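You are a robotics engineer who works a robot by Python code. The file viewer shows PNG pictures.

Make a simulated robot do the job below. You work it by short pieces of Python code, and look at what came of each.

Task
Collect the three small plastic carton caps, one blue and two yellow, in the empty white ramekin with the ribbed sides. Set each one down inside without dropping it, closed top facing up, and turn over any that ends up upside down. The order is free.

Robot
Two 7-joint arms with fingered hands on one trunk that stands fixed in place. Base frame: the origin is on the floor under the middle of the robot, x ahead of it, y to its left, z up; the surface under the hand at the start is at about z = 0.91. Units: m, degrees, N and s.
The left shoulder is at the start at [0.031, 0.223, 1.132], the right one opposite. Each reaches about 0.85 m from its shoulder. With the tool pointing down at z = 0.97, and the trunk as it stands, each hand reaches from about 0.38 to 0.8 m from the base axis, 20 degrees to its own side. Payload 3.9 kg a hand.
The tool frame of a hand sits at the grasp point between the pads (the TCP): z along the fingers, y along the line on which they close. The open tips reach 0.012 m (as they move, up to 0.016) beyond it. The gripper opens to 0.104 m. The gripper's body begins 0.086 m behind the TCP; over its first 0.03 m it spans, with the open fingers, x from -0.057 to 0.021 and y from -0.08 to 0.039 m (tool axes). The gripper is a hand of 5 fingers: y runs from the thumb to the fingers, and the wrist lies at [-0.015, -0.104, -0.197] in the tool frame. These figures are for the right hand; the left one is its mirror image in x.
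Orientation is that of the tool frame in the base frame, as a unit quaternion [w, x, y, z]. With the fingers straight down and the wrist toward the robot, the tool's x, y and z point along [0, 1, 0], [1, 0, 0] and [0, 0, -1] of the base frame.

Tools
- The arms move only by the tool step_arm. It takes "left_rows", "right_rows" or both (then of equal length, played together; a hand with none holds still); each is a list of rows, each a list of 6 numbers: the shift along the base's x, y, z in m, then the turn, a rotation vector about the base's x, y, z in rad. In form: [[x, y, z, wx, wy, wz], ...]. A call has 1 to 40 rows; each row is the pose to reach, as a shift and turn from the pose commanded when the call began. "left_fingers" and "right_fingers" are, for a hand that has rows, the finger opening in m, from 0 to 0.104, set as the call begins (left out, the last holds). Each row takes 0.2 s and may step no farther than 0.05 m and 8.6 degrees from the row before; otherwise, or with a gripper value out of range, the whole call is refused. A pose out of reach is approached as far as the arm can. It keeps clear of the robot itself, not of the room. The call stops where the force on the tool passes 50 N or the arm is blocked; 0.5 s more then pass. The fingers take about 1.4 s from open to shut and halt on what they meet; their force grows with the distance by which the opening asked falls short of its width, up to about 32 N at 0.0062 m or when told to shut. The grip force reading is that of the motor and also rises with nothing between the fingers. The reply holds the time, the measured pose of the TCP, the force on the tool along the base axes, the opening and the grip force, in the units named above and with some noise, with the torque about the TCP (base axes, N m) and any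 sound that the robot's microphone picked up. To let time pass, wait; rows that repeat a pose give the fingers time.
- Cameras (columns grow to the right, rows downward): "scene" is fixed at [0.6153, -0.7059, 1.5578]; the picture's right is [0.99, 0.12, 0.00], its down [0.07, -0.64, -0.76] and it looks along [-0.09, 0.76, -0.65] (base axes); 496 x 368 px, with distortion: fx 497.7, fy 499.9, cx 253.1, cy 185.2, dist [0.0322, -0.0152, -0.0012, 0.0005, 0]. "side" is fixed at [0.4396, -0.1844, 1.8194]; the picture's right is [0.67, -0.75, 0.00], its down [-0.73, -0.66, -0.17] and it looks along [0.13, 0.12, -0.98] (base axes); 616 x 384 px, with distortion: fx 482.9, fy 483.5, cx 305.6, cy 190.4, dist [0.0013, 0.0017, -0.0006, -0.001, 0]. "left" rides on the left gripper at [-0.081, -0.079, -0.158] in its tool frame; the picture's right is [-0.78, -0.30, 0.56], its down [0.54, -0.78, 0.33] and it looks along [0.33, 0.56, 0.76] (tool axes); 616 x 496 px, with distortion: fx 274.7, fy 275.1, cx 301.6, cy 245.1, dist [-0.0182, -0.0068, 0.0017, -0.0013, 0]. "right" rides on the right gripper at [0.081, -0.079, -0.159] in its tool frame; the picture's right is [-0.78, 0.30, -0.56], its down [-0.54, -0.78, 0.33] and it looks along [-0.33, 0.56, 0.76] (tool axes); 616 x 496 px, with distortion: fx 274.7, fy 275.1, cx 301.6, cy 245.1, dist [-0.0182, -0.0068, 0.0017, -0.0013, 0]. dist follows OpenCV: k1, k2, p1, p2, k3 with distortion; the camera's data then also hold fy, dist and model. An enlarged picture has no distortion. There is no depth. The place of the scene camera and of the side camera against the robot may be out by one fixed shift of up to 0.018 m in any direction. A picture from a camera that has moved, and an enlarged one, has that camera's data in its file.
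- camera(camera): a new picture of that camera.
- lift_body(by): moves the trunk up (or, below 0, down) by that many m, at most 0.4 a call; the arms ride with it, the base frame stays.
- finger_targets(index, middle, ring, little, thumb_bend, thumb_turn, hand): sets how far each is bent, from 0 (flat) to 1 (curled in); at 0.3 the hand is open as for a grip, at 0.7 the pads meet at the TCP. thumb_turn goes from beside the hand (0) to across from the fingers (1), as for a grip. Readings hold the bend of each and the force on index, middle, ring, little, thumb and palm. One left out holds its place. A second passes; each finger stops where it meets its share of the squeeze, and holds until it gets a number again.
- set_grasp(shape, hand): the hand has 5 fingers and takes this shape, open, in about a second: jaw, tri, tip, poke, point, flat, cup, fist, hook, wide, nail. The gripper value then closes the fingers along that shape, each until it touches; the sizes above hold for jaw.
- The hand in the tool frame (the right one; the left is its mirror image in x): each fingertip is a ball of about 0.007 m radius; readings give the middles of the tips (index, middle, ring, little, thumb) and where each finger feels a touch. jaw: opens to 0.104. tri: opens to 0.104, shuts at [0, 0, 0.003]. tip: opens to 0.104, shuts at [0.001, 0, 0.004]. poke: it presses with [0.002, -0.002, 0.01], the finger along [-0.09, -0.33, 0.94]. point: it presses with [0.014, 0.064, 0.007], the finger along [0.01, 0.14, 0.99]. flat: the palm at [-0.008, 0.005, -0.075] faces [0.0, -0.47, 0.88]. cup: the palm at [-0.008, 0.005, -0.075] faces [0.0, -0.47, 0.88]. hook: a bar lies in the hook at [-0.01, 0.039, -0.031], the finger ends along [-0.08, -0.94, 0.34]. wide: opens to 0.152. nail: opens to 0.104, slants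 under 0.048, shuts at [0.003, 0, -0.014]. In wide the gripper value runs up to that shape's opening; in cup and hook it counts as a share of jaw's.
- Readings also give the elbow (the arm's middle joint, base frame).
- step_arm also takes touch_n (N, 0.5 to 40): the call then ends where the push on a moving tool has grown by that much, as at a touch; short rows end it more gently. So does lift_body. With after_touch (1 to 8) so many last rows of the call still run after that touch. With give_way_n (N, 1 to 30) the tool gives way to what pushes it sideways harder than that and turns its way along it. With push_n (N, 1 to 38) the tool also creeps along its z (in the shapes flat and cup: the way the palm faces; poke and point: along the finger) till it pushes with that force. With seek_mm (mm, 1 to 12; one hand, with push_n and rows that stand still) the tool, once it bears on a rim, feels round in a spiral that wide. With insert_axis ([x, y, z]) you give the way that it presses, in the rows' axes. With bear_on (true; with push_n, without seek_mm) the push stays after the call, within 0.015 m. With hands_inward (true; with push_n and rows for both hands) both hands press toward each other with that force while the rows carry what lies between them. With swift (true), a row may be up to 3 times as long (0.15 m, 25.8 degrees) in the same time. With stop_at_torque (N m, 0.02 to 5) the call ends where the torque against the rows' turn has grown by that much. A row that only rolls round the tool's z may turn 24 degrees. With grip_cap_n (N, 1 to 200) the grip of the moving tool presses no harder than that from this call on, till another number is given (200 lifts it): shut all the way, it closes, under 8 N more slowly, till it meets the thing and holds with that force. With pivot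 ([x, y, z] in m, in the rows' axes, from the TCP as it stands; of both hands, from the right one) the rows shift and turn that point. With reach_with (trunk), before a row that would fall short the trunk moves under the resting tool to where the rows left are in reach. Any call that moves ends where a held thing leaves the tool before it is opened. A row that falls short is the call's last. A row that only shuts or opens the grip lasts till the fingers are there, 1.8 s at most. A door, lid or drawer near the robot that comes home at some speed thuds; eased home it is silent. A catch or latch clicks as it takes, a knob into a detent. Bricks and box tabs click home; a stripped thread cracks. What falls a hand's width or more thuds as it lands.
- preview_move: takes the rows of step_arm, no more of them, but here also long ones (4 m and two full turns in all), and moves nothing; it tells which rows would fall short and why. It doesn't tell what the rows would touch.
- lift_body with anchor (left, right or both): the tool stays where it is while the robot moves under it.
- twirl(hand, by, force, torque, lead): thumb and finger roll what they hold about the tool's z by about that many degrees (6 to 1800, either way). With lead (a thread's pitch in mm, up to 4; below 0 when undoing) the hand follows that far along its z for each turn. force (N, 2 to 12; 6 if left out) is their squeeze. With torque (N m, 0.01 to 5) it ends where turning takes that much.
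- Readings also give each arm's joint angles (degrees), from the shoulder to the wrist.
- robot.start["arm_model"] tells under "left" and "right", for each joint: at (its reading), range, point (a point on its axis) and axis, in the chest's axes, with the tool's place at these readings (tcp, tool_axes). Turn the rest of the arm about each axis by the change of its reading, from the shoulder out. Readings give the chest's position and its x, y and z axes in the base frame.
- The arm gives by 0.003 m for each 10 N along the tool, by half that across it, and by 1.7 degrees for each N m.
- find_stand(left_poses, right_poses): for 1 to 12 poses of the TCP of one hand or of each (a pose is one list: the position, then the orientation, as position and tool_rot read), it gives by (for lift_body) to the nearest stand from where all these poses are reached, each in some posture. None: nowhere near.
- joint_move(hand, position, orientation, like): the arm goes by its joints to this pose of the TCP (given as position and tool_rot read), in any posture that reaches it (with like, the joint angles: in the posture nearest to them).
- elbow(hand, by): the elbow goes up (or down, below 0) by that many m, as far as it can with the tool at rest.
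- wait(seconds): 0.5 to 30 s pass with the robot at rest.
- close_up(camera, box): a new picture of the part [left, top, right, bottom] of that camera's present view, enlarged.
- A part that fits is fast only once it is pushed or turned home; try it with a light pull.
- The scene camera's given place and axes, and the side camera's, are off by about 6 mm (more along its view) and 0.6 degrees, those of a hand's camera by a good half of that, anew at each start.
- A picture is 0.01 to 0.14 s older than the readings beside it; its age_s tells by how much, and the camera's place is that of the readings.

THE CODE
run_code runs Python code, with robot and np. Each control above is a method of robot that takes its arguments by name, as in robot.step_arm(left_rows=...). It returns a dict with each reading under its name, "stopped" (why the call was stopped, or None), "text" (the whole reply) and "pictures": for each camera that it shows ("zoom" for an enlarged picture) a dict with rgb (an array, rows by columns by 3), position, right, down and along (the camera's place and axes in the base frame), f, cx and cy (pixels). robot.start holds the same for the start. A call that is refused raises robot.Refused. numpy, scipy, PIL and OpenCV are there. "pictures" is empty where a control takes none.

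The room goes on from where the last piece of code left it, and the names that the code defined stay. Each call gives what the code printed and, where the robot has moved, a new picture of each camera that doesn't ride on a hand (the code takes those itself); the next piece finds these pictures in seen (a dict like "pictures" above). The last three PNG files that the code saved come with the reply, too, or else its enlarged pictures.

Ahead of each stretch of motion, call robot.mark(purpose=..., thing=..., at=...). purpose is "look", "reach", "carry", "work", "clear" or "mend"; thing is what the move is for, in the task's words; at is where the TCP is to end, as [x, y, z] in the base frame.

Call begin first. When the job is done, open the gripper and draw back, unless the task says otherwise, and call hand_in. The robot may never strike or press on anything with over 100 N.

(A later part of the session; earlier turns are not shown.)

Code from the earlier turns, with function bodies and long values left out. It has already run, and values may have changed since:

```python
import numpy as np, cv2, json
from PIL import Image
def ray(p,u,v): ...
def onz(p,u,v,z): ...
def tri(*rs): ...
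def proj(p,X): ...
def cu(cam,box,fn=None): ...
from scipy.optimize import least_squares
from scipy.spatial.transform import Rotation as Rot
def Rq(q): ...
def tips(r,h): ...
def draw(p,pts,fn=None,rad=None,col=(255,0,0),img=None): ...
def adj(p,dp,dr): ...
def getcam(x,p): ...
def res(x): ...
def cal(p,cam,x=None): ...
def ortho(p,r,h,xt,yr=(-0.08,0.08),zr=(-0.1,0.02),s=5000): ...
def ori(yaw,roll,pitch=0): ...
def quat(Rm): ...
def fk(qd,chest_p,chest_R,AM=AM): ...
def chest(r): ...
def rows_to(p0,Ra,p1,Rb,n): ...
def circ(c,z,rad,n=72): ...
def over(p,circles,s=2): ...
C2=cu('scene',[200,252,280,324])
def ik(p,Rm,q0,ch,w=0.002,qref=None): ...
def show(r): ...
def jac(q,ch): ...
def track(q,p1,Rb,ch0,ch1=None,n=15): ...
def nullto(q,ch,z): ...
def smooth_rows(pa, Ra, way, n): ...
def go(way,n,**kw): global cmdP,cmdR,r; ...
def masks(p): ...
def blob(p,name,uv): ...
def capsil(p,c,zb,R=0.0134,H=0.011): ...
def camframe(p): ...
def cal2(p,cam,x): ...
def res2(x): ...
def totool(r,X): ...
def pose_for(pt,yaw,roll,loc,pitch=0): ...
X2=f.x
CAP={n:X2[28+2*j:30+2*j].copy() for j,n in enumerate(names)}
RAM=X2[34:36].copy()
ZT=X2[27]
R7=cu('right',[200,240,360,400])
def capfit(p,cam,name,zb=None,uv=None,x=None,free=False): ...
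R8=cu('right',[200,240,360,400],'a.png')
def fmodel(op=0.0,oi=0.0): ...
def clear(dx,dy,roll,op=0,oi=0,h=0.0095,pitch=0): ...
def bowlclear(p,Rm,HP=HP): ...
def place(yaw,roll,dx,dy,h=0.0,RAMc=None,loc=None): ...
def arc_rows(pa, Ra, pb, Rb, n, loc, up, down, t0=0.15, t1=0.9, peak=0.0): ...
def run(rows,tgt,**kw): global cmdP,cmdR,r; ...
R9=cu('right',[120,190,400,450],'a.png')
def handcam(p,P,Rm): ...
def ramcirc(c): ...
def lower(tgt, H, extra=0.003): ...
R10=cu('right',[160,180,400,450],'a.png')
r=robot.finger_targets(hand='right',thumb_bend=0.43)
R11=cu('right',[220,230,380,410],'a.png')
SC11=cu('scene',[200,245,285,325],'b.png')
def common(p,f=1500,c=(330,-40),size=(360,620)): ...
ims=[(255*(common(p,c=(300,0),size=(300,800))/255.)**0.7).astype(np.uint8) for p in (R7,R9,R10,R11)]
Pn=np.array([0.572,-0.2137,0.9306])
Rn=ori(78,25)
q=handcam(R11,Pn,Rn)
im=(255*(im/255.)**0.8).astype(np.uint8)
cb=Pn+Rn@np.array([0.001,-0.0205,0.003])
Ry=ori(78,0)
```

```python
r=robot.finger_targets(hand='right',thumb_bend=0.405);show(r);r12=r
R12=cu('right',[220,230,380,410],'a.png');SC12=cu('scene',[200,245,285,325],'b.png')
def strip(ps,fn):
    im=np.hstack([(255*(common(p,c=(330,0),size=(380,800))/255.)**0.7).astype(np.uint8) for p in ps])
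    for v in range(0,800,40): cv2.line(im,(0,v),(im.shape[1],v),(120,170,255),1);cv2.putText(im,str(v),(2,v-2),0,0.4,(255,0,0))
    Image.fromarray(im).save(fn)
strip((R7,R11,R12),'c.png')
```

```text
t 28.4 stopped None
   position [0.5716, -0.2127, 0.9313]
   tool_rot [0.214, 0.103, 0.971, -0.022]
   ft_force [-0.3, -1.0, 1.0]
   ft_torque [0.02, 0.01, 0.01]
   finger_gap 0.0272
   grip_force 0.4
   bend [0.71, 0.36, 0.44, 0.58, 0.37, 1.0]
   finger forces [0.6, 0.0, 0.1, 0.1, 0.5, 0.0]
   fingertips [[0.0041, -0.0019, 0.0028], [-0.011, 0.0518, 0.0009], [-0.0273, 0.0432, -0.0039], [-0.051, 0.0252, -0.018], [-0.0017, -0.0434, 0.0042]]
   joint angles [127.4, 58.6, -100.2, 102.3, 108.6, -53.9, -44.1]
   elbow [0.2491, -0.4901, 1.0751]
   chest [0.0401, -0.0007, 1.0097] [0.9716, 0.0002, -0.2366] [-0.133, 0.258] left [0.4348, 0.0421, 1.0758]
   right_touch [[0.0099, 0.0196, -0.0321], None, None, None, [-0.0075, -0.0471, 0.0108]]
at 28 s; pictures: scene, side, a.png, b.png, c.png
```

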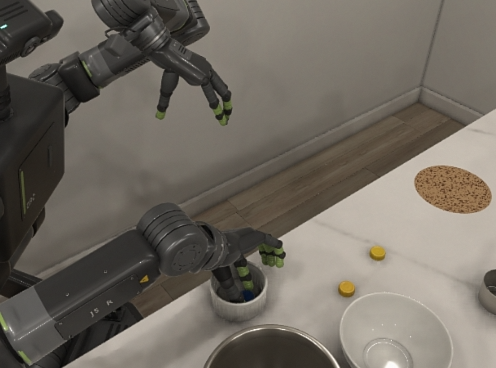

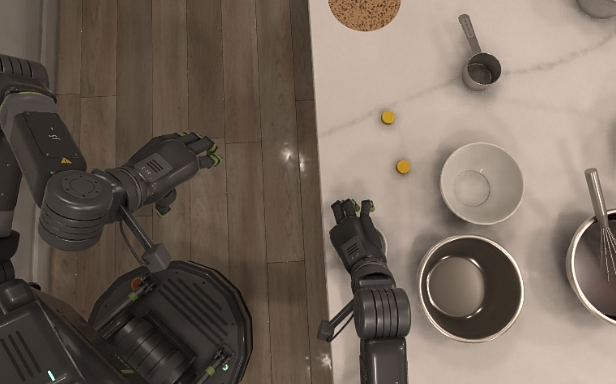

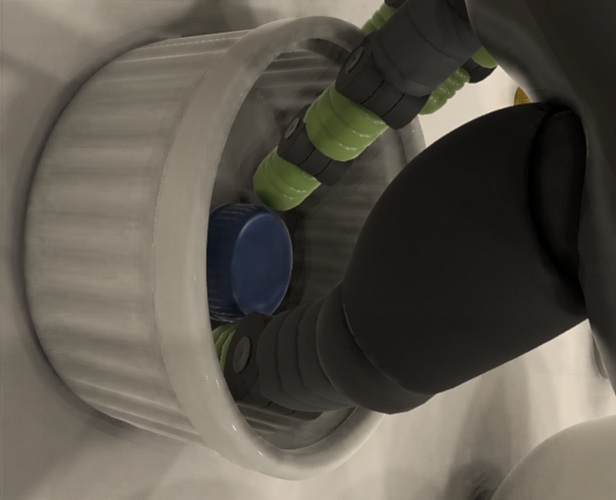

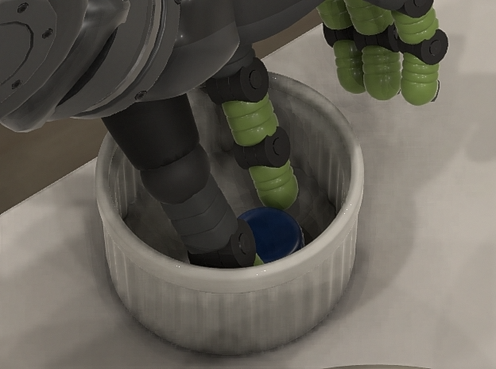

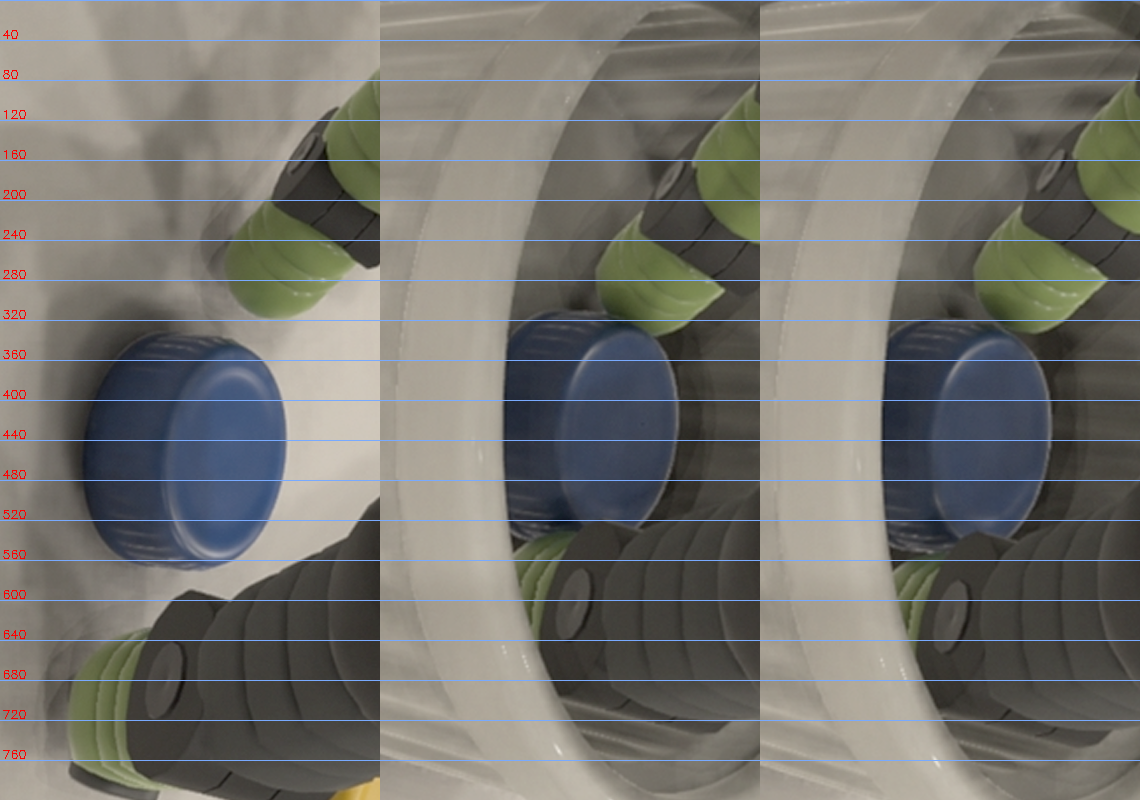

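```python
cmdP=np.array([0.5725,-0.2125,0.9308]);cmdR=ori(78,25)
LOC=np.array([0.001,-0.0255,0.003])
g=pose_for([*CAP['y2'],0.9187+0.025],30,25,LOC)
print(bowlclear(g[0]-[0,0,0.025],g[1]))
def exit_rows(yaw,sgn,Rc=None):
    x0=ori(yaw,0)[:,0]*sgn
    return [[*map(float,x0*dx+[0,0,dz]),0.,0.,0.] for dx,dz in [(0.001,0.003),(0.003,0.009),(0.006,0.019),(0.009,0.032),(0.010,0.046)]]
def chain(first,pa,Ra,tgt,n,loc,**k):
    off=np.array(first[-1][:3]);rows,W=arc_rows(pa+off,Ra,*tgt,n,loc,**k)
    return first+[[*map(float,np.array(x[:3])+off),*x[3:]] for x in rows],W
rows,W=chain(exit_rows(78,1),cmdP,cmdR,g,10,LOC,up=0.3,down=0.45,t0=0.0,t1=0.9,peak=0.99);print(W)
for x in rows[5:]:
    print(bowlclear(cmdP+x[:3],Rot.from_rotvec(x[3:]).as_matrix()@cmdR))
print(robot.preview_move(right_rows=rows)['text'])
```

```text
[('white', np.float64(0.028), 12), ('steel', np.float64(0.129), 3)]
[[ 0.5702 -0.2321  0.9779]
 [ 0.5876 -0.2274  0.9858]
 [ 0.6085 -0.2218  0.99  ]
 [ 0.6315 -0.2157  0.99  ]
 [ 0.6552 -0.2093  0.9889]
 [ 0.6782 -0.2031  0.9815]
 [ 0.6991 -0.1975  0.97  ]
 [ 0.7165 -0.1929  0.9576]
 [ 0.7289 -0.1895  0.9477]
 [ 0.7289 -0.1895  0.9437]]
[('white', np.float64(0.125), 12), ('steel', np.float64(0.113), 12)]
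[('white', np.float64(0.114), 12), ('steel', np.float64(0.116), 12)]
[('white', np.float64(0.101), 12), ('steel', np.float64(0.121), 12)]
[('white', np.float64(0.087), 12), ('steel', np.float64(0.127), 12)]
[('white', np.float64(0.076), 12), ('steel', np.float64(0.134), 12)]
[('white', np.float64(0.063), 12), ('steel', np.float64(0.141), 3)]
[('white', np.float64(0.05), 12), ('steel', np.float64(0.141), 3)]
[('white', np.float64(0.039), 12), ('steel', np.float64(0.141), 3)]
[('white', np.float64(0.033), 12), ('steel', np.float64(0.143), 3)]
[('white', np.float64(0.032), 12), ('steel', np.float64(0.141), 3)]
every row is in reach
right fingertips at the last pose, as now bent (base frame): [[0.749, -0.177, 0.943], [0.801, -0.16, 0.951], [0.8, -0.175, 0.962], [0.792, -0.199, 0.984], [0.716, -0.202, 0.944]]
at 28 s; pictures: scene, side
```

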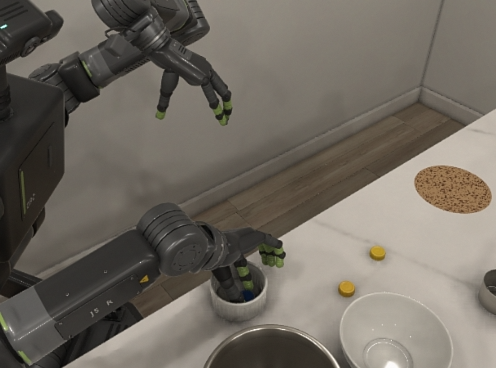

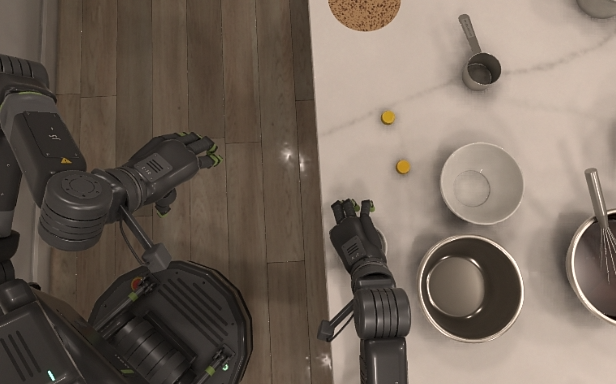

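```python
ex=exit_rows(78,1)
robot.mark(purpose='clear',thing='blue carton cap',at=(cmdP+ex[-1][:3]).tolist())
r13=run(ex,(cmdP+ex[-1][:3],cmdR))
SC13=cu('scene',[200,245,285,325],'b.png');R13=cu('right',[120,190,400,450],'a.png')
```

```text
t 29.3 stopped stopped in row 3 (right hand): the held thing left the tool; the commanded pose is now the measured one
   position [0.5709, -0.2126, 0.9331]
   tool_rot [0.213, 0.102, 0.971, -0.022]
   ft_force [1.4, 0.7, 0.4]
   ft_torque [0.02, 0.0, 0.0]
   finger_gap 0.0284
   grip_force 0.2
   bend [0.71, 0.36, 0.44, 0.56, 0.41, 1.0]
   finger forces [0.0, 0.0, 0.0, 0.1, 0.7, 0.0]
   fingertips [[0.0031, -0.0008, 0.0022], [-0.011, 0.0518, 0.0009], [-0.0273, 0.0432, -0.0039], [-0.0491, 0.0274, -0.0162], [-0.0016, -0.0441, 0.003]]
   joint angles [127.3, 58.6, -99.7, 102.3, 108.6, -54.4, -43.9]
   elbow [0.2491, -0.4901, 1.0751]
   chest [0.0403, -0.0007, 1.0097] [0.9715, 0.0003, -0.2368] [-0.133, 0.258] left [0.4351, 0.0422, 1.0756]
   right_touch [None, None, None, None, [-0.0081, -0.0505, 0.0061]]
   off [ 0.0082 -0.0022 -0.0437] [0.0947 0.245  0.0158]
at 29 s; pictures: scene, side, b.png, a.png
```

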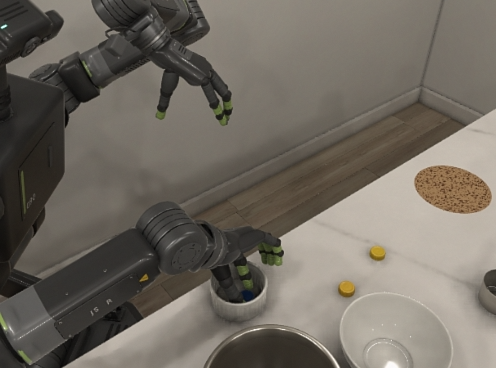

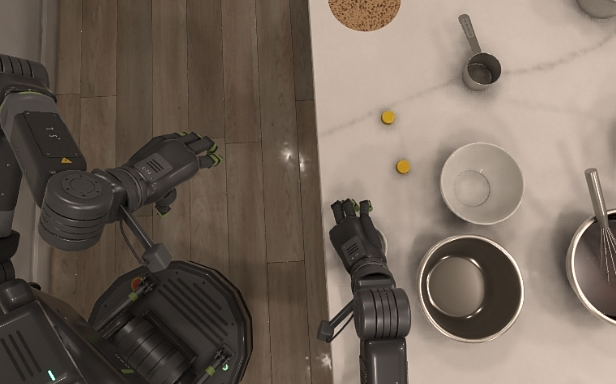

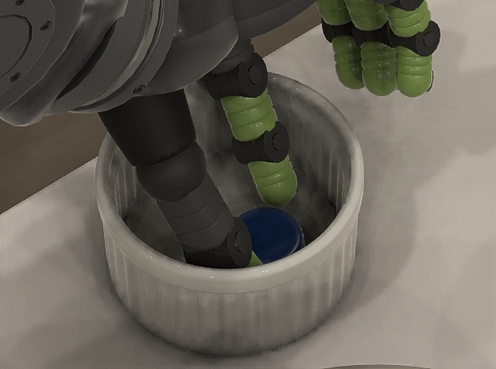

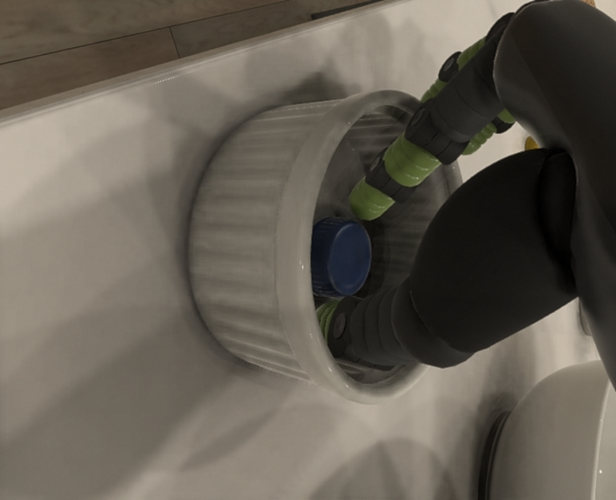

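```python
cmdR=ori(78,25);Ry=ori(78,0)
ex=[[*map(float,Ry[:,0]*dx+Ry[:,1]*dy+[0,0,dz]),0.,0.,0.] for dx,dy,dz in [(0.002,0.001,0.005),(0.005,0.003,0.015),(0.008,0.004,0.029),(0.009,0.004,0.044)]]
r13=run(ex,(cmdP+ex[-1][:3],cmdR))
SC13=cu('scene',[200,245,285,325],'b.png');R13=cu('right',[120,190,400,450],'a.png')
```

```text
t 30.7 stopped None
   position [0.5637, -0.2082, 0.9763]
   tool_rot [0.213, 0.102, 0.971, -0.022]
   ft_force [-0.1, 0.4, 0.1]
   ft_torque [0.01, -0.01, -0.01]
   finger_gap 0.0308
   grip_force 0.1
   bend [0.71, 0.36, 0.44, 0.55, 0.42, 1.0]
   finger forces [0.1, 0.1, 0.0, 0.0, 0.0, 0.0]
   fingertips [[0.0031, -0.0008, 0.0022], [-0.011, 0.0518, 0.0009], [-0.0273, 0.0432, -0.0039], [-0.0455, 0.0299, -0.0165], [-0.0021, -0.0467, 0.0027]]
   joint angles [130.7, 57.3, -96.4, 101.0, 110.7, -59.8, -42.0]
   elbow [0.2475, -0.4862, 1.0886]
   chest [0.0401, -0.0006, 1.0097] [0.9716, 0.0002, -0.2366] [-0.133, 0.258] left [0.4348, 0.0423, 1.0757]
   off [ 0.0008 -0.0014 -0.0008] [0.0947 0.245  0.0158]
at 31 s; pictures: scene, side, b.png, a.png
```

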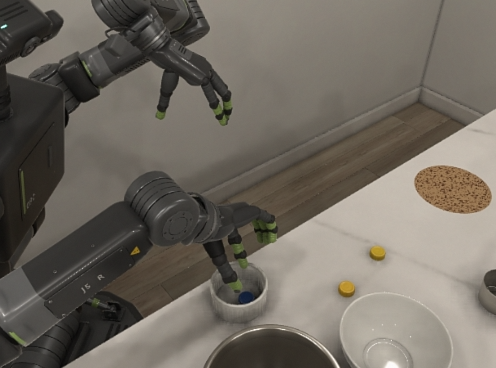

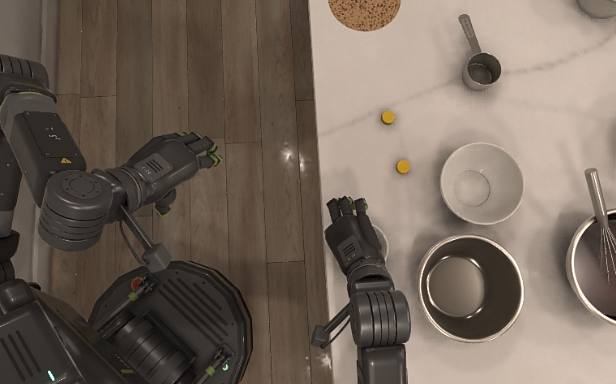

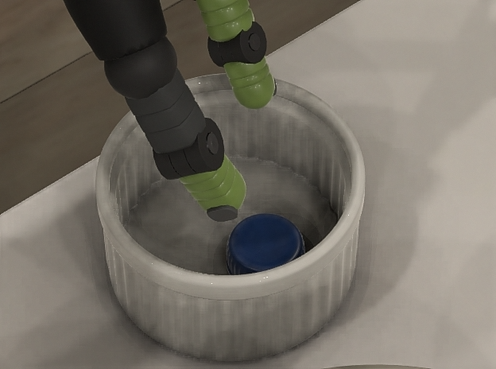

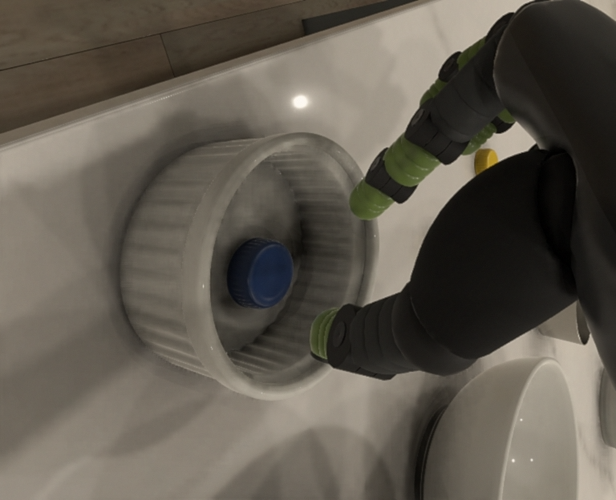

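```python
LOC=np.array([0.001,-0.025,0.003])
g=pose_for([*CAP['y2'],0.9187+0.025],30,25,LOC)
robot.mark(purpose='reach',thing='near yellow carton cap',at=(g[0]-[0,0,0.025]).tolist())
robot.finger_targets(hand='right',thumb_bend=0.35)
rows,W=arc_rows(cmdP,cmdR,*g,10,LOC,up=0.3,down=0.45,t0=0.0,t1=0.92,peak=0.986)
r14=run(rows,g)
R14=cu('right',[190,230,370,410]);SC14=cu('scene',[295,220,405,320]);SC14b=cu('scene',[200,250,280,326]);L14=cu('left',[490,35,616,150])
q=handcam(R14,cmdP,cmdR);TT=cmdP+np.array(r14['right_fingertips'])@cmdR.T
Image.fromarray(draw(q,np.vstack([TT[[0,4]],TT[[0,4]]-[0,0,0.025]]),rad=0.007,img=over(q,[circ(CAP['y2'],ZT,0.0133),circ(CAP['y2'],ZT+0.011,0.0113)],1))).save('a.png')
Image.fromarray(draw(cal2(SC14,'scene',X2),np.vstack([TT[[0,4]],TT[[0,4]]-[0,0,0.025]]),rad=0.007)).save('b.png')
Image.fromarray(SC14b['rgb']).save('c.png')
def capq(q,p,name,uv,zb,free=False):
    bb=blob(p,name,uv);c0=onz(q,bb[0],bb[1],zb+0.005)[:2]
    if free: return least_squares(lambda c:capsil(q,c[:2],c[2],0.0133)-bb,[*c0,zb],x_scale=0.001).x
    return least_squares(lambda c:(capsil(q,c,zb,0.0133)-bb)[:2],c0,x_scale=0.001).x
uv=proj(q,[*CAP['y2'],ZT+0.005])[0]
print(CAP['y2'],capq(q,R14,'y2',uv,ZT),capq(q,R14,'y2',uv,ZT,True))
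```

```text
t 34.5 stopped None
   position [0.7524, -0.1769, 0.9481]
   tool_rot [0.184, 0.488, 0.846, -0.108]
   ft_force [0.2, 0.7, -0.1]
   ft_torque [0.02, 0.0, 0.02]
   finger_gap 0.0373
   grip_force 0.0
   bend [0.71, 0.36, 0.44, 0.53, 0.35, 1.0]
   finger forces [0.0, 0.0, 0.0, 0.0, 0.0, 0.0]
   fingertips [[0.0031, -0.0008, 0.0022], [-0.011, 0.0518, 0.0009], [-0.0273, 0.0432, -0.0039], [-0.04, 0.0347, -0.017], [-0.0038, -0.053, 0.0027]]
   joint angles [126.7, 21.6, -110.6, 60.0, 86.9, -56.2, 4.6]
   elbow [0.3651, -0.3257, 1.1214]
   chest [0.0393, -0.0012, 1.0125] [0.9723, 0.0001, -0.2338] [-0.133, 0.258] left [0.4354, 0.0434, 1.0753]
   off [ 0.002  -0.0002  0.0013] [0.217  0.3339 0.0045]
[ 0.7289 -0.1895] [ 0.7257 -0.1889] [ 0.7254 -0.1887  0.9097]
at 34 s; pictures: scene, side, a.png, b.png, c.png
```

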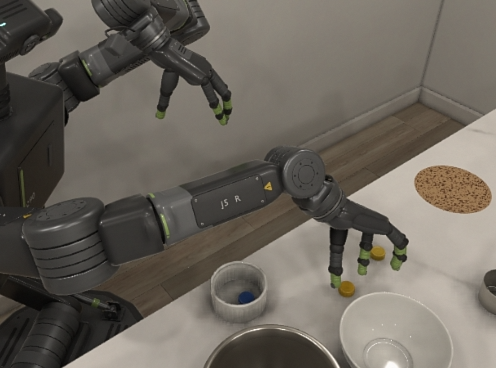

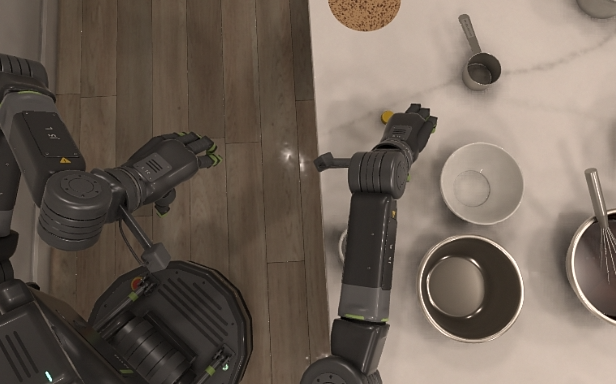

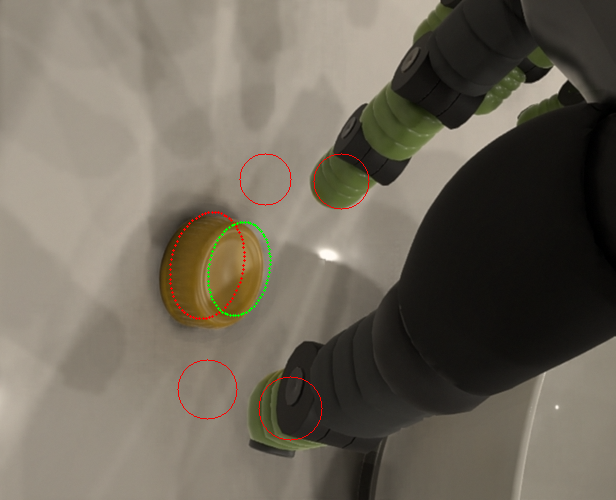

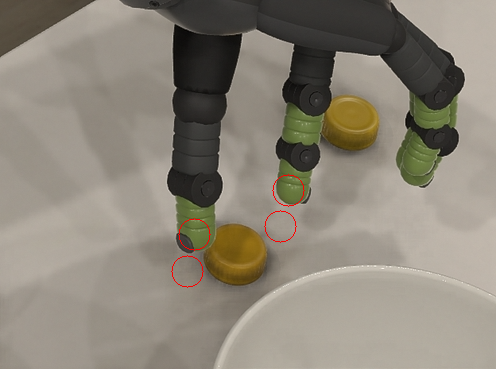

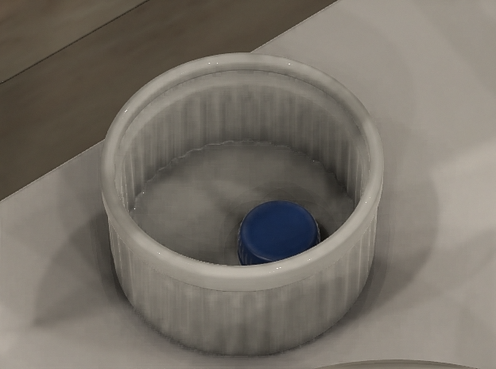

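```python
g=pose_for([0.7259,-0.1889,0.9183],30,25,LOC)
def descend(tgt):
    d=np.array(tgt[0])-cmdP;rv=Rot.from_matrix(tgt[1]@cmdR.T).as_rotvec()
    hs=list(np.linspace(-d[2],0.005,5)[1:])+[0.0025,0.001,0.0]
    return [[float(d[0]*min(1,(k+1)/2)),float(d[1]*min(1,(k+1)/2)),float(d[2]+h),*map(float,rv*min(1,(k+1)/2))] for k,h in enumerate(hs)]
r15=run(descend(g),g,touch_n=2,grip_cap_n=5)
R15=cu('right',[200,240,360,400]);SC15=cu('scene',[310,245,390,315],'b.png')
q=handcam(R15,cmdP,cmdR);uv=proj(q,[*CAP['y2'],ZT+0.005])[0]
c=capq(q,R15,'y2',uv,ZT,True);print(c,cmdR.T@(c+[0,0,0.009]-cmdP));print(tips(r15,'right'))
strip((R7,R15),'a.png')
```

```text
t 36.2 stopped None
   position [0.7477, -0.1769, 0.9226]
   tool_rot [0.185, 0.488, 0.846, -0.108]
   ft_force [-0.7, 0.4, 0.3]
   ft_torque [-0.03, -0.04, 0.02]
   finger_gap 0.0373
   grip_force 0.0
   bend [0.71, 0.36, 0.44, 0.53, 0.35, 1.0]
   finger forces [0.0, 0.0, 0.1, 0.1, 0.0, 0.1]
   fingertips [[0.0031, -0.0008, 0.0022], [-0.011, 0.0518, 0.0009], [-0.0273, 0.0432, -0.0039], [-0.04, 0.0347, -0.017], [-0.0038, -0.053, 0.0027]]
   joint angles [125.0, 22.8, -111.4, 63.3, 83.9, -54.3, 8.0]
   elbow [0.3665, -0.3333, 1.1147]
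   chest [0.0395, -0.0011, 1.0125] [0.9722, 0.0001, -0.234] [-0.133, 0.258] left [0.4358, 0.0435, 1.075]
   off [ 0.0003 -0.0008  0.0012] [0.161  0.237  0.0169]
[ 0.727  -0.1905  0.9086] [-0.0005 -0.0248  0.0045]
[[ 0.7461 -0.1757  0.9193]
 [ 0.7977 -0.16    0.9263]
 [ 0.7967 -0.1753  0.9375]
 [ 0.7924 -0.1848  0.9547]
 [ 0.7041 -0.2074  0.9219]]
at 36 s; pictures: scene, side, b.png, a.png
```

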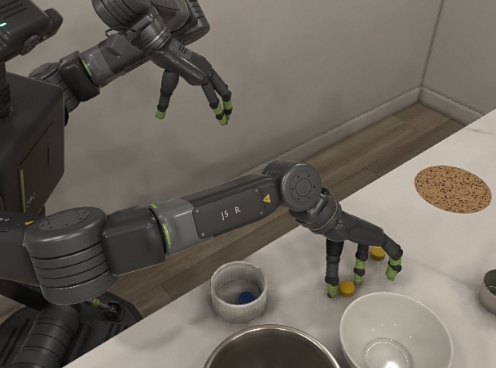

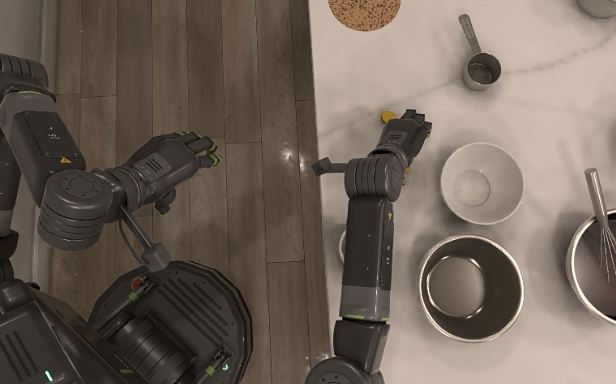

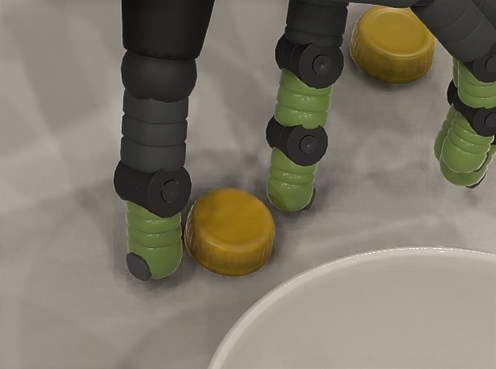

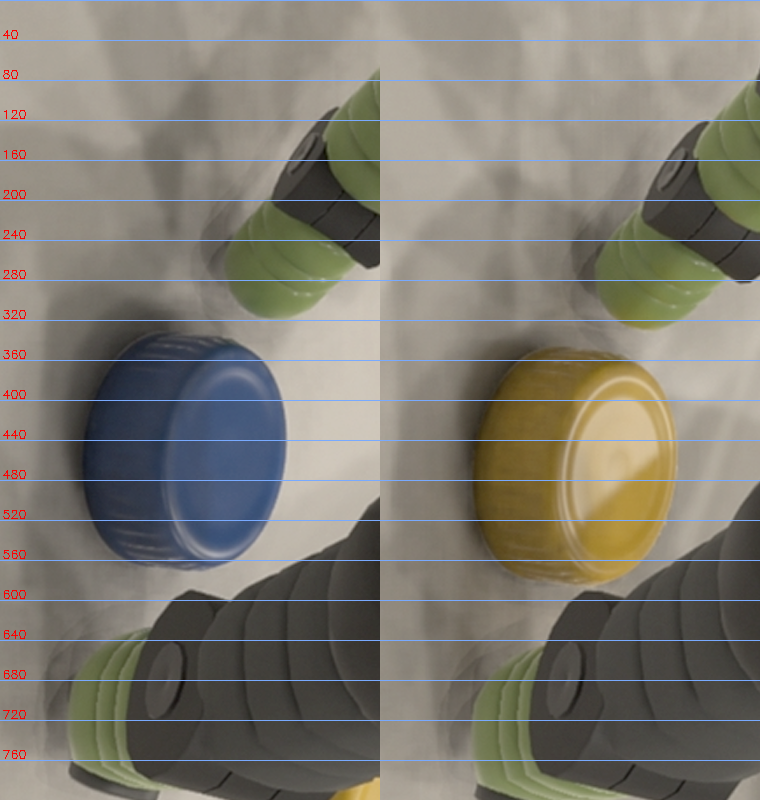

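```python
r=robot.finger_targets(hand='right',thumb_bend=0.52);show(r);r16=r
R16=cu('right',[200,240,360,400]);SC16=cu('scene',[310,245,390,315],'b.png')
strip((R8,R9,R16),'a.png')
# ramekin and blue cap now
def ramfit(q,pts,z=0.952):
    P=np.array([onz(q,u,v,z) for u,v in pts])[:,:2]
    return least_squares(lambda x:np.linalg.norm(P-x[:2],axis=1)-x[2],[*P.mean(0),0.04]).x
qs_=cal2(SC14b,'scene',X2)
print(RAM,ramfit(cal2(C2,'scene',X2),[(91,160),(389,158),(240,32.5),(238,274)]),ramfit(qs_,[(101,171),(383,170),(243,52),(241,281)]))
print('blue',onz(qs_,278,228,0.928),onz(cal2(SC13,'scene',X2),265,241,0.928))
L16=cu('left',[490,35,616,150])
cs=ramcirc(RAM+[-0.0003,-0.002])+[circ(onz(qs_,278,228,0.928),0.928,0.0113,24)]
Image.fromarray(np.hstack([over(cal2(L16,'left',X2),cs,1)[:369],over(qs_,cs,1)])).save('c.png')
```

```text
t 37.5 stopped None
   position [0.7477, -0.1769, 0.9227]
   tool_rot [0.185, 0.488, 0.846, -0.108]
   ft_force [-0.6, -0.2, -0.2]
   ft_torque [-0.01, -0.01, 0.01]
   finger_gap 0.0244
   grip_force 1.1
   bend [0.71, 0.36, 0.44, 0.53, 0.43, 1.0]
   finger forces [1.1, 0.0, 0.0, 0.0, 1.1, 0.1]
   fingertips [[0.003, -0.0004, 0.0028], [-0.011, 0.0518, 0.0009], [-0.0273, 0.0432, -0.0039], [-0.04, 0.0347, -0.017], [-0.0007, -0.0401, 0.0041]]
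   joint angles [125.0, 22.8, -111.4, 63.3, 83.9, -54.3, 8.0]
   elbow [0.3665, -0.3333, 1.1147]
   chest [0.0394, -0.0011, 1.0125] [0.9722, 0.0001, -0.234] [-0.133, 0.258] left [0.4358, 0.0434, 1.075]
   right_touch [[0.0018, -0.0053, 0.0037], None, None, None, [-0.002, -0.0326, 0.0041]]
[ 0.5549 -0.2257] [ 0.5554 -0.2247  0.0457] [ 0.5565 -0.2293  0.0455]
blue [ 0.5688 -0.2358  0.928 ] [ 0.569  -0.2364  0.928 ]
at 37 s; pictures: scene, side, b.png, a.png, c.png
```

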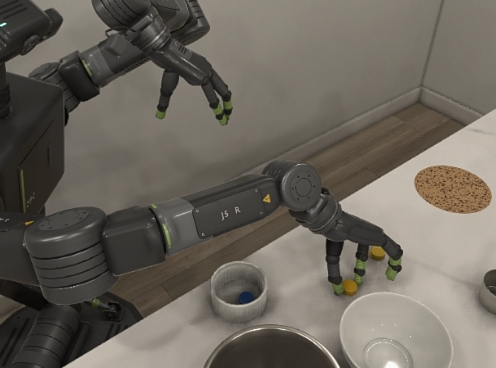

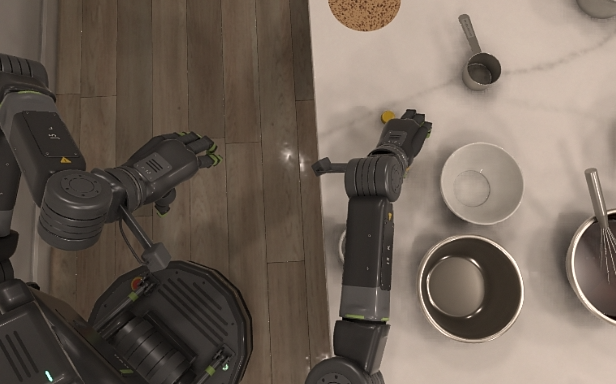

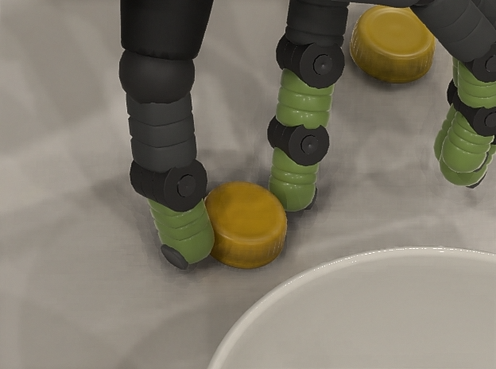

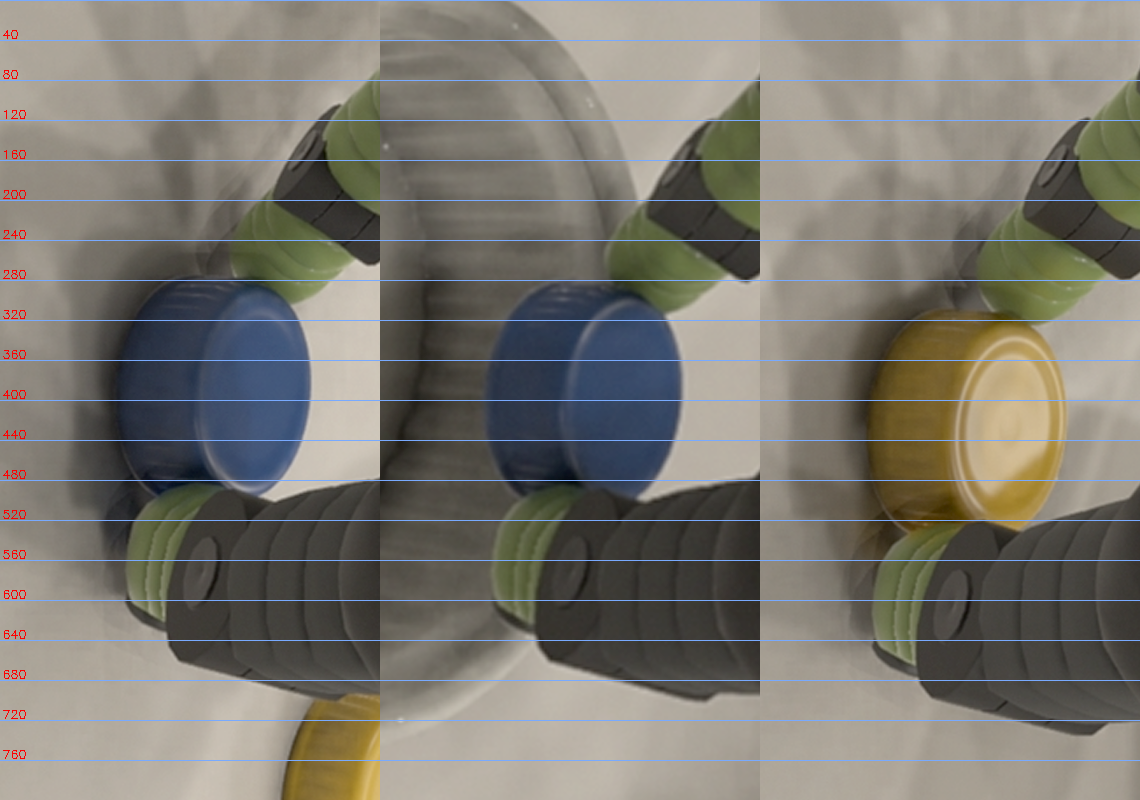

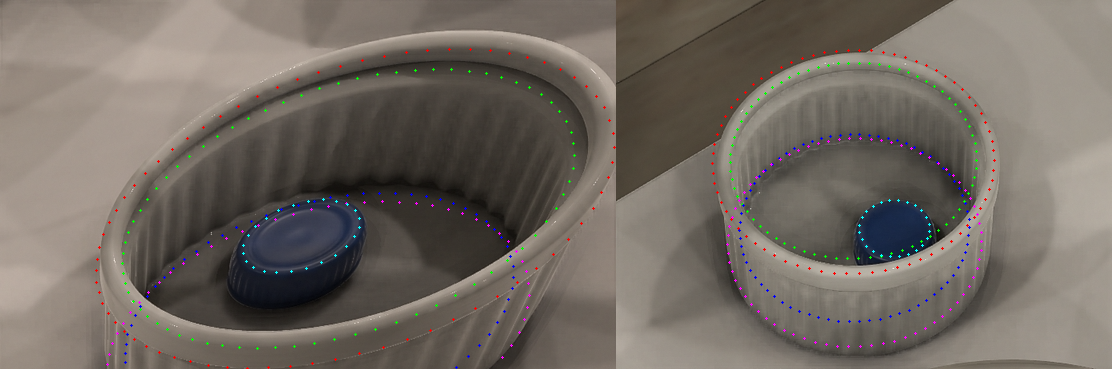

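```python
RAM=np.array([0.556,-0.2303]);BL=np.array([0.569,-0.236])
def fmodel2(th):
    segs=[((0.003,-0.001,0.003),(0.0048,0.0045,-0.013),0.0088,0.008),((0.0048,0.0045,-0.013),(0.0062,0.0118,-0.035),0.008,0.0087),((0.0062,0.0118,-0.035),(0.0095,0.026,-0.075),0.0087,0.009),
     ((-0.0015,th,0.0036),(-0.001,-0.0455+(th+0.0435)*0.7,-0.015),0.0095,0.009),((-0.001,-0.0455+(th+0.0435)*0.7,-0.015),(0.001,-0.044,-0.05),0.009,0.0095)]
    P=[];Rr=[]
    for a_,b_,ra,rb in segs:
        for s in np.linspace(0,1,12): P.append(np.array(a_)*(1-s)+np.array(b_)*s);Rr.append(ra+(rb-ra)*s)
    return np.array(P),np.array(Rr)
CL2=np.array([0.001,-0.0205,0.0033])
def clear2(dx,dy,roll,pitch,th):
    P,Rr=fmodel2(th);W=(P-CL2)@ori(0,roll,pitch).T+[dy,dx,0]
    W[:,2]+=0.0095-min(W[0,2],W[36,2])
    rad=np.hypot(W[:,0],W[:,1]);z=W[:,2]
    d=np.minimum(np.hypot(rad-0.0422,z-0.035)-0.0028,np.hypot(np.maximum(0.0378-rad,0),np.maximum(z-0.029,0)))-Rr
    return np.array([d[:6].min(),d[6:36].min(),d[36:42].min(),d[42:].min()]),W[0,2]-W[36,2]
for dy in (0,0.001,0.002): print('as at blue',dy,clear2(-0.015,dy,25,0,-0.0437))
for roll in (20,25,30,-20,-25):
  for pitch in (-6,-3,0,3):
    out=[]
    for dx in (0.015,0.017,0.0185):
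        dxx=-dx*np.sign(roll)
        best=max((clear2(dxx,dy,roll,pitch,-0.0437)[0].min(),dy) for dy in np.arange(-0.006,0.006,0.0005))
        out.append((dx,round(float(best[0])*1000,1),round(float(best[1])*1000,1)))
    print(roll,pitch,out,'index above thumb',round(clear2(0,0,roll,pitch,-0.04)[1]*1000,1))
```

```text
as at blue 0 (array([ 0.0055,  0.0003, -0.0007,  0.0011]), np.float64(-0.0013579975056111568))
as at blue 0.001 (array([ 0.0046, -0.0006,  0.0001,  0.002 ]), np.float64(-0.0013579975056111568))
as at blue 0.002 (array([ 0.0036, -0.0015,  0.0009,  0.0029]), np.float64(-0.0013579975056111568))
20 -6 [(0.015, 1.9, 3.5), (0.017, 1.0, 4.0), (0.0185, -0.1, 4.0)] index above thumb 3.1
20 -3 [(0.015, 0.8, 2.0), (0.017, 0.2, 3.0), (0.0185, -0.5, 3.5)] index above thumb 1.1
20 0 [(0.015, 0.1, 1.0), (0.017, -0.8, 2.0), (0.0185, -1.4, 2.5)] index above thumb -1.0
20 3 [(0.015, -0.7, 0.0), (0.017, -1.5, 1.0), (0.0185, -2.0, 1.5)] index above thumb -3.0
25 -6 [(0.015, 1.7, 3.0), (0.017, 1.0, 4.0), (0.0185, -0.0, 4.0)] index above thumb 2.7
25 -3 [(0.015, 0.5, 2.0), (0.017, -0.1, 2.5), (0.0185, -0.8, 3.0)] index above thumb 0.7
25 0 [(0.015, -0.3, 0.5), (0.017, -0.9, 1.5), (0.0185, -1.5, 2.0)] index above thumb -1.4
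25 3 [(0.015, -1.0, -0.5), (0.017, -1.6, 0.5), (0.0185, -2.1, 1.0)] index above thumb -3.4
30 -6 [(0.015, 1.3, 2.5), (0.017, 0.6, 3.5), (0.0185, -0.0, 4.0)] index above thumb 2.4
30 -3 [(0.015, 0.0, 1.0), (0.017, -0.5, 2.0), (0.0185, -1.1, 2.5)] index above thumb 0.3
30 0 [(0.015, -1.0, 0.0), (0.017, -1.4, 1.0), (0.0185, -1.8, 1.5)] index above thumb -1.7
30 3 [(0.015, -1.8, -1.5), (0.017, -2.2, -0.5), (0.0185, -2.5, 0.5)] index above thumb -3.8
-20 -6 [(0.015, 2.2, 1.0), (0.017, 1.4, 1.0), (0.0185, 0.6, 0.5)] index above thumb 6.2
-20 -3 [(0.015, 2.0, 0.5), (0.017, 1.0, 0.5), (0.0185, 0.2, 0.5)] index above thumb 4.1
-20 0 [(0.015, 1.4, -0.5), (0.017, 0.4, -0.5), (0.0185, -0.4, -0.5)] index above thumb 2.1
-20 3 [(0.015, 0.3, -1.5), (0.017, -0.5, -1.5), (0.0185, -1.3, -1.0)] index above thumb 0.1
-25 -6 [(0.015, 2.6, 1.0), (0.017, 1.4, 1.0), (0.0185, 0.5, 0.5)] index above thumb 6.5
-25 -3 [(0.015, 2.3, 0.5), (0.017, 1.3, 1.0), (0.0185, 0.4, 0.5)] index above thumb 4.5
-25 0 [(0.015, 1.6, 0.0), (0.017, 0.7, 0.0), (0.0185, -0.1, 0.0)] index above thumb 2.4
-25 3 [(0.015, 0.4, -1.5), (0.017, -0.1, -1.0), (0.0185, -0.9, -1.0)] index above thumb 0.4
at 37 s; pictures: none, as the robot has not moved
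```

```python
def place2(yaw,roll,pitch,dx,dy,h=0.0,c=None,loc=None):
    c=RAM if c is None else c;Ry=ori(yaw,0)
    pt=np.r_[c,0.917+0.0105+h]+Ry[:,0]*dx+Ry[:,1]*dy
    return pose_for(pt,yaw,roll,CL2 if loc is None else loc,pitch)
gp=place2(-71,25,-5,-0.017,0.0035);cpt=gp[0]+gp[1]@CL2
print(cpt,np.linalg.norm(cpt[:2]-BL),bowlclear(*gp))
g=place2(-71,25,-5,-0.017,0.0035,h=0.046)
rows,W=arc_rows(cmdP,cmdR,*g,19,CL2,0.4,0.72,t0=0.13,t1=1.0,peak=0.995);print(W[:6],W[-4:])
print([min(b[1] for b in bowlclear(cmdP+x[:3],Rot.from_rotvec(x[3:]).as_matrix()@cmdR)) for x in rows])
print(np.degrees(np.linalg.norm(np.diff(np.array(rows)[:,3:],axis=0),axis=1)).max())
print(robot.preview_move(right_rows=rows+[[*(np.array(rows[-1][:3])-[0,0,0.048]).tolist(),*rows[-1][3:]]])['text'])
q=track(r['right_joint angles'],*gp,chest(r));print(q.round(0),fk(q,*chest(r))[2])
```

```text
[ 0.5411 -0.2391  0.9275] 0.028110695631006367 [('white', np.float64(0.124), 6), ('steel', np.float64(0.01), 6)]
[[ 0.7299 -0.1868  0.9217]
 [ 0.7299 -0.1868  0.9312]
 [ 0.7265 -0.1877  0.9445]
 [ 0.7188 -0.1898  0.9595]
 [ 0.7095 -0.1924  0.9741]
 [ 0.6986 -0.1954  0.9862]] [[ 0.5664 -0.2321  0.9863]
 [ 0.5563 -0.2349  0.9803]
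 [ 0.5478 -0.2373  0.9755]
 [ 0.5411 -0.2391  0.9735]]
[np.float64(0.029), np.float64(0.029), np.float64(0.03), np.float64(0.036), np.float64(0.043), np.float64(0.038), np.float64(0.036), np.float64(0.032), np.float64(0.028), np.float64(0.027), np.float64(0.03), np.float64(0.037), np.float64(0.037), np.float64(0.028), np.float64(0.019), np.float64(0.012), np.float64(0.008), np.float64(0.008), np.float64(0.011)]
7.635121695589981
every row is in reach
right fingertips at the last pose, as now bent (base frame): [[0.551, -0.258, 0.927], [0.556, -0.311, 0.94], [0.541, -0.305, 0.95], [0.532, -0.298, 0.966], [0.534, -0.222, 0.925]]
[ 136.   20. -125.   77.   95. -115.  104.] [[ 0.0779 -0.1532  1.004 ]
 [ 0.0779 -0.2227  1.0041]
 [ 0.1562 -0.2557  1.0533]
 [ 0.3498 -0.3172  1.1616]
 [ 0.4309 -0.2615  1.1522]
 [ 0.575  -0.1217  1.108 ]
 [ 0.5696 -0.162   1.0709]]
at 37 s; pictures: scene, side
```

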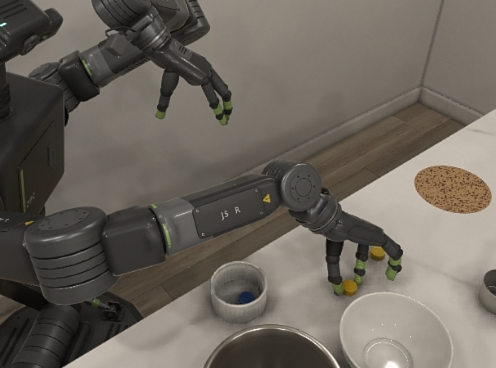

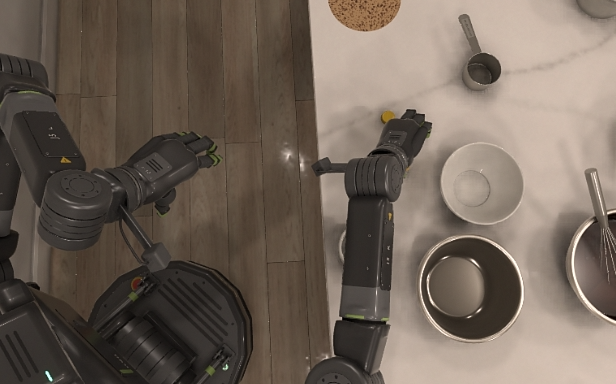

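```python
rows,W=arc_rows(cmdP,cmdR,*g,19,CL2,0.4,0.75,t0=0.13,t1=1.0,peak=1.0)
robot.mark(purpose='carry',thing='near yellow carton cap',at=gp[0].tolist())
r17=run(rows,g)
R17=cu('right',[120,190,400,450]);SC17=cu('scene',[175,200,315,345]);SD17=cu('side',[320,190,450,300])
def hovercheck(Rp,SCp,rr,others):
    q=handcam(Rp,cmdP,cmdR);cs=ramcirc(RAM)+[circ(o,0.928,0.0113,24) for o in others]
    im=over(q,cs,2);im=(255*(im/255.)**0.85).astype(np.uint8)
    TT=cmdP+np.array(rr['right_fingertips'])@cmdR.T
    for X in TT[[0,4]]:
        u,v=proj(q,X)[0];cv2.circle(im,(int(2*u),int(2*v)),int(2*0.007*q['f']/((X-q['position'])@q['along'])),(255,255,0),1)
    Image.fromarray(im).save('a.png')
    Image.fromarray(draw(cal2(SCp,'scene',X2),TT,rad=0.007,img=over(cal2(SCp,'scene',X2),cs,1))).save('b.png')
hovercheck(R17,SC17,r17,[BL]);Image.fromarray(SD17['rgb']).save('c.png')
```

```text
t 41.9 stopped None
   position [0.5494, -0.2586, 0.9778]
   tool_rot [0.077, 0.964, 0.149, -0.206]
   ft_force [-0.3, 0.2, -0.3]
   ft_torque [0.0, 0.0, 0.05]
   finger_gap 0.0231
   grip_force 3.3
   bend [0.7, 0.36, 0.44, 0.53, 0.53, 0.99]
   finger forces [3.2, 0.0, 0.0, 0.1, 3.2, 0.0]
   fingertips [[0.0012, 0.0025, 0.0036], [-0.011, 0.0518, 0.0009], [-0.0273, 0.0432, -0.0039], [-0.04, 0.0347, -0.017], [0.0013, -0.0351, 0.0046]]
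   joint angles [142.2, 16.7, -129.3, 73.3, 99.6, -115.5, 98.3]
   elbow [0.3334, -0.3048, 1.195]
   chest [0.0396, -0.0006, 1.0123] [0.972, 0.0001, -0.2351] [-0.133, 0.258] left [0.4358, 0.044, 1.0739]
   right_touch [[0.0014, -0.0015, 0.0042], None, None, None, [0.001, -0.0285, 0.0039]]
   off [ 0.0013 -0.0006 -0.0009] [ 0.0213 -0.0489 -0.3169]
at 42 s; pictures: scene, side, a.png, b.png, c.png
```

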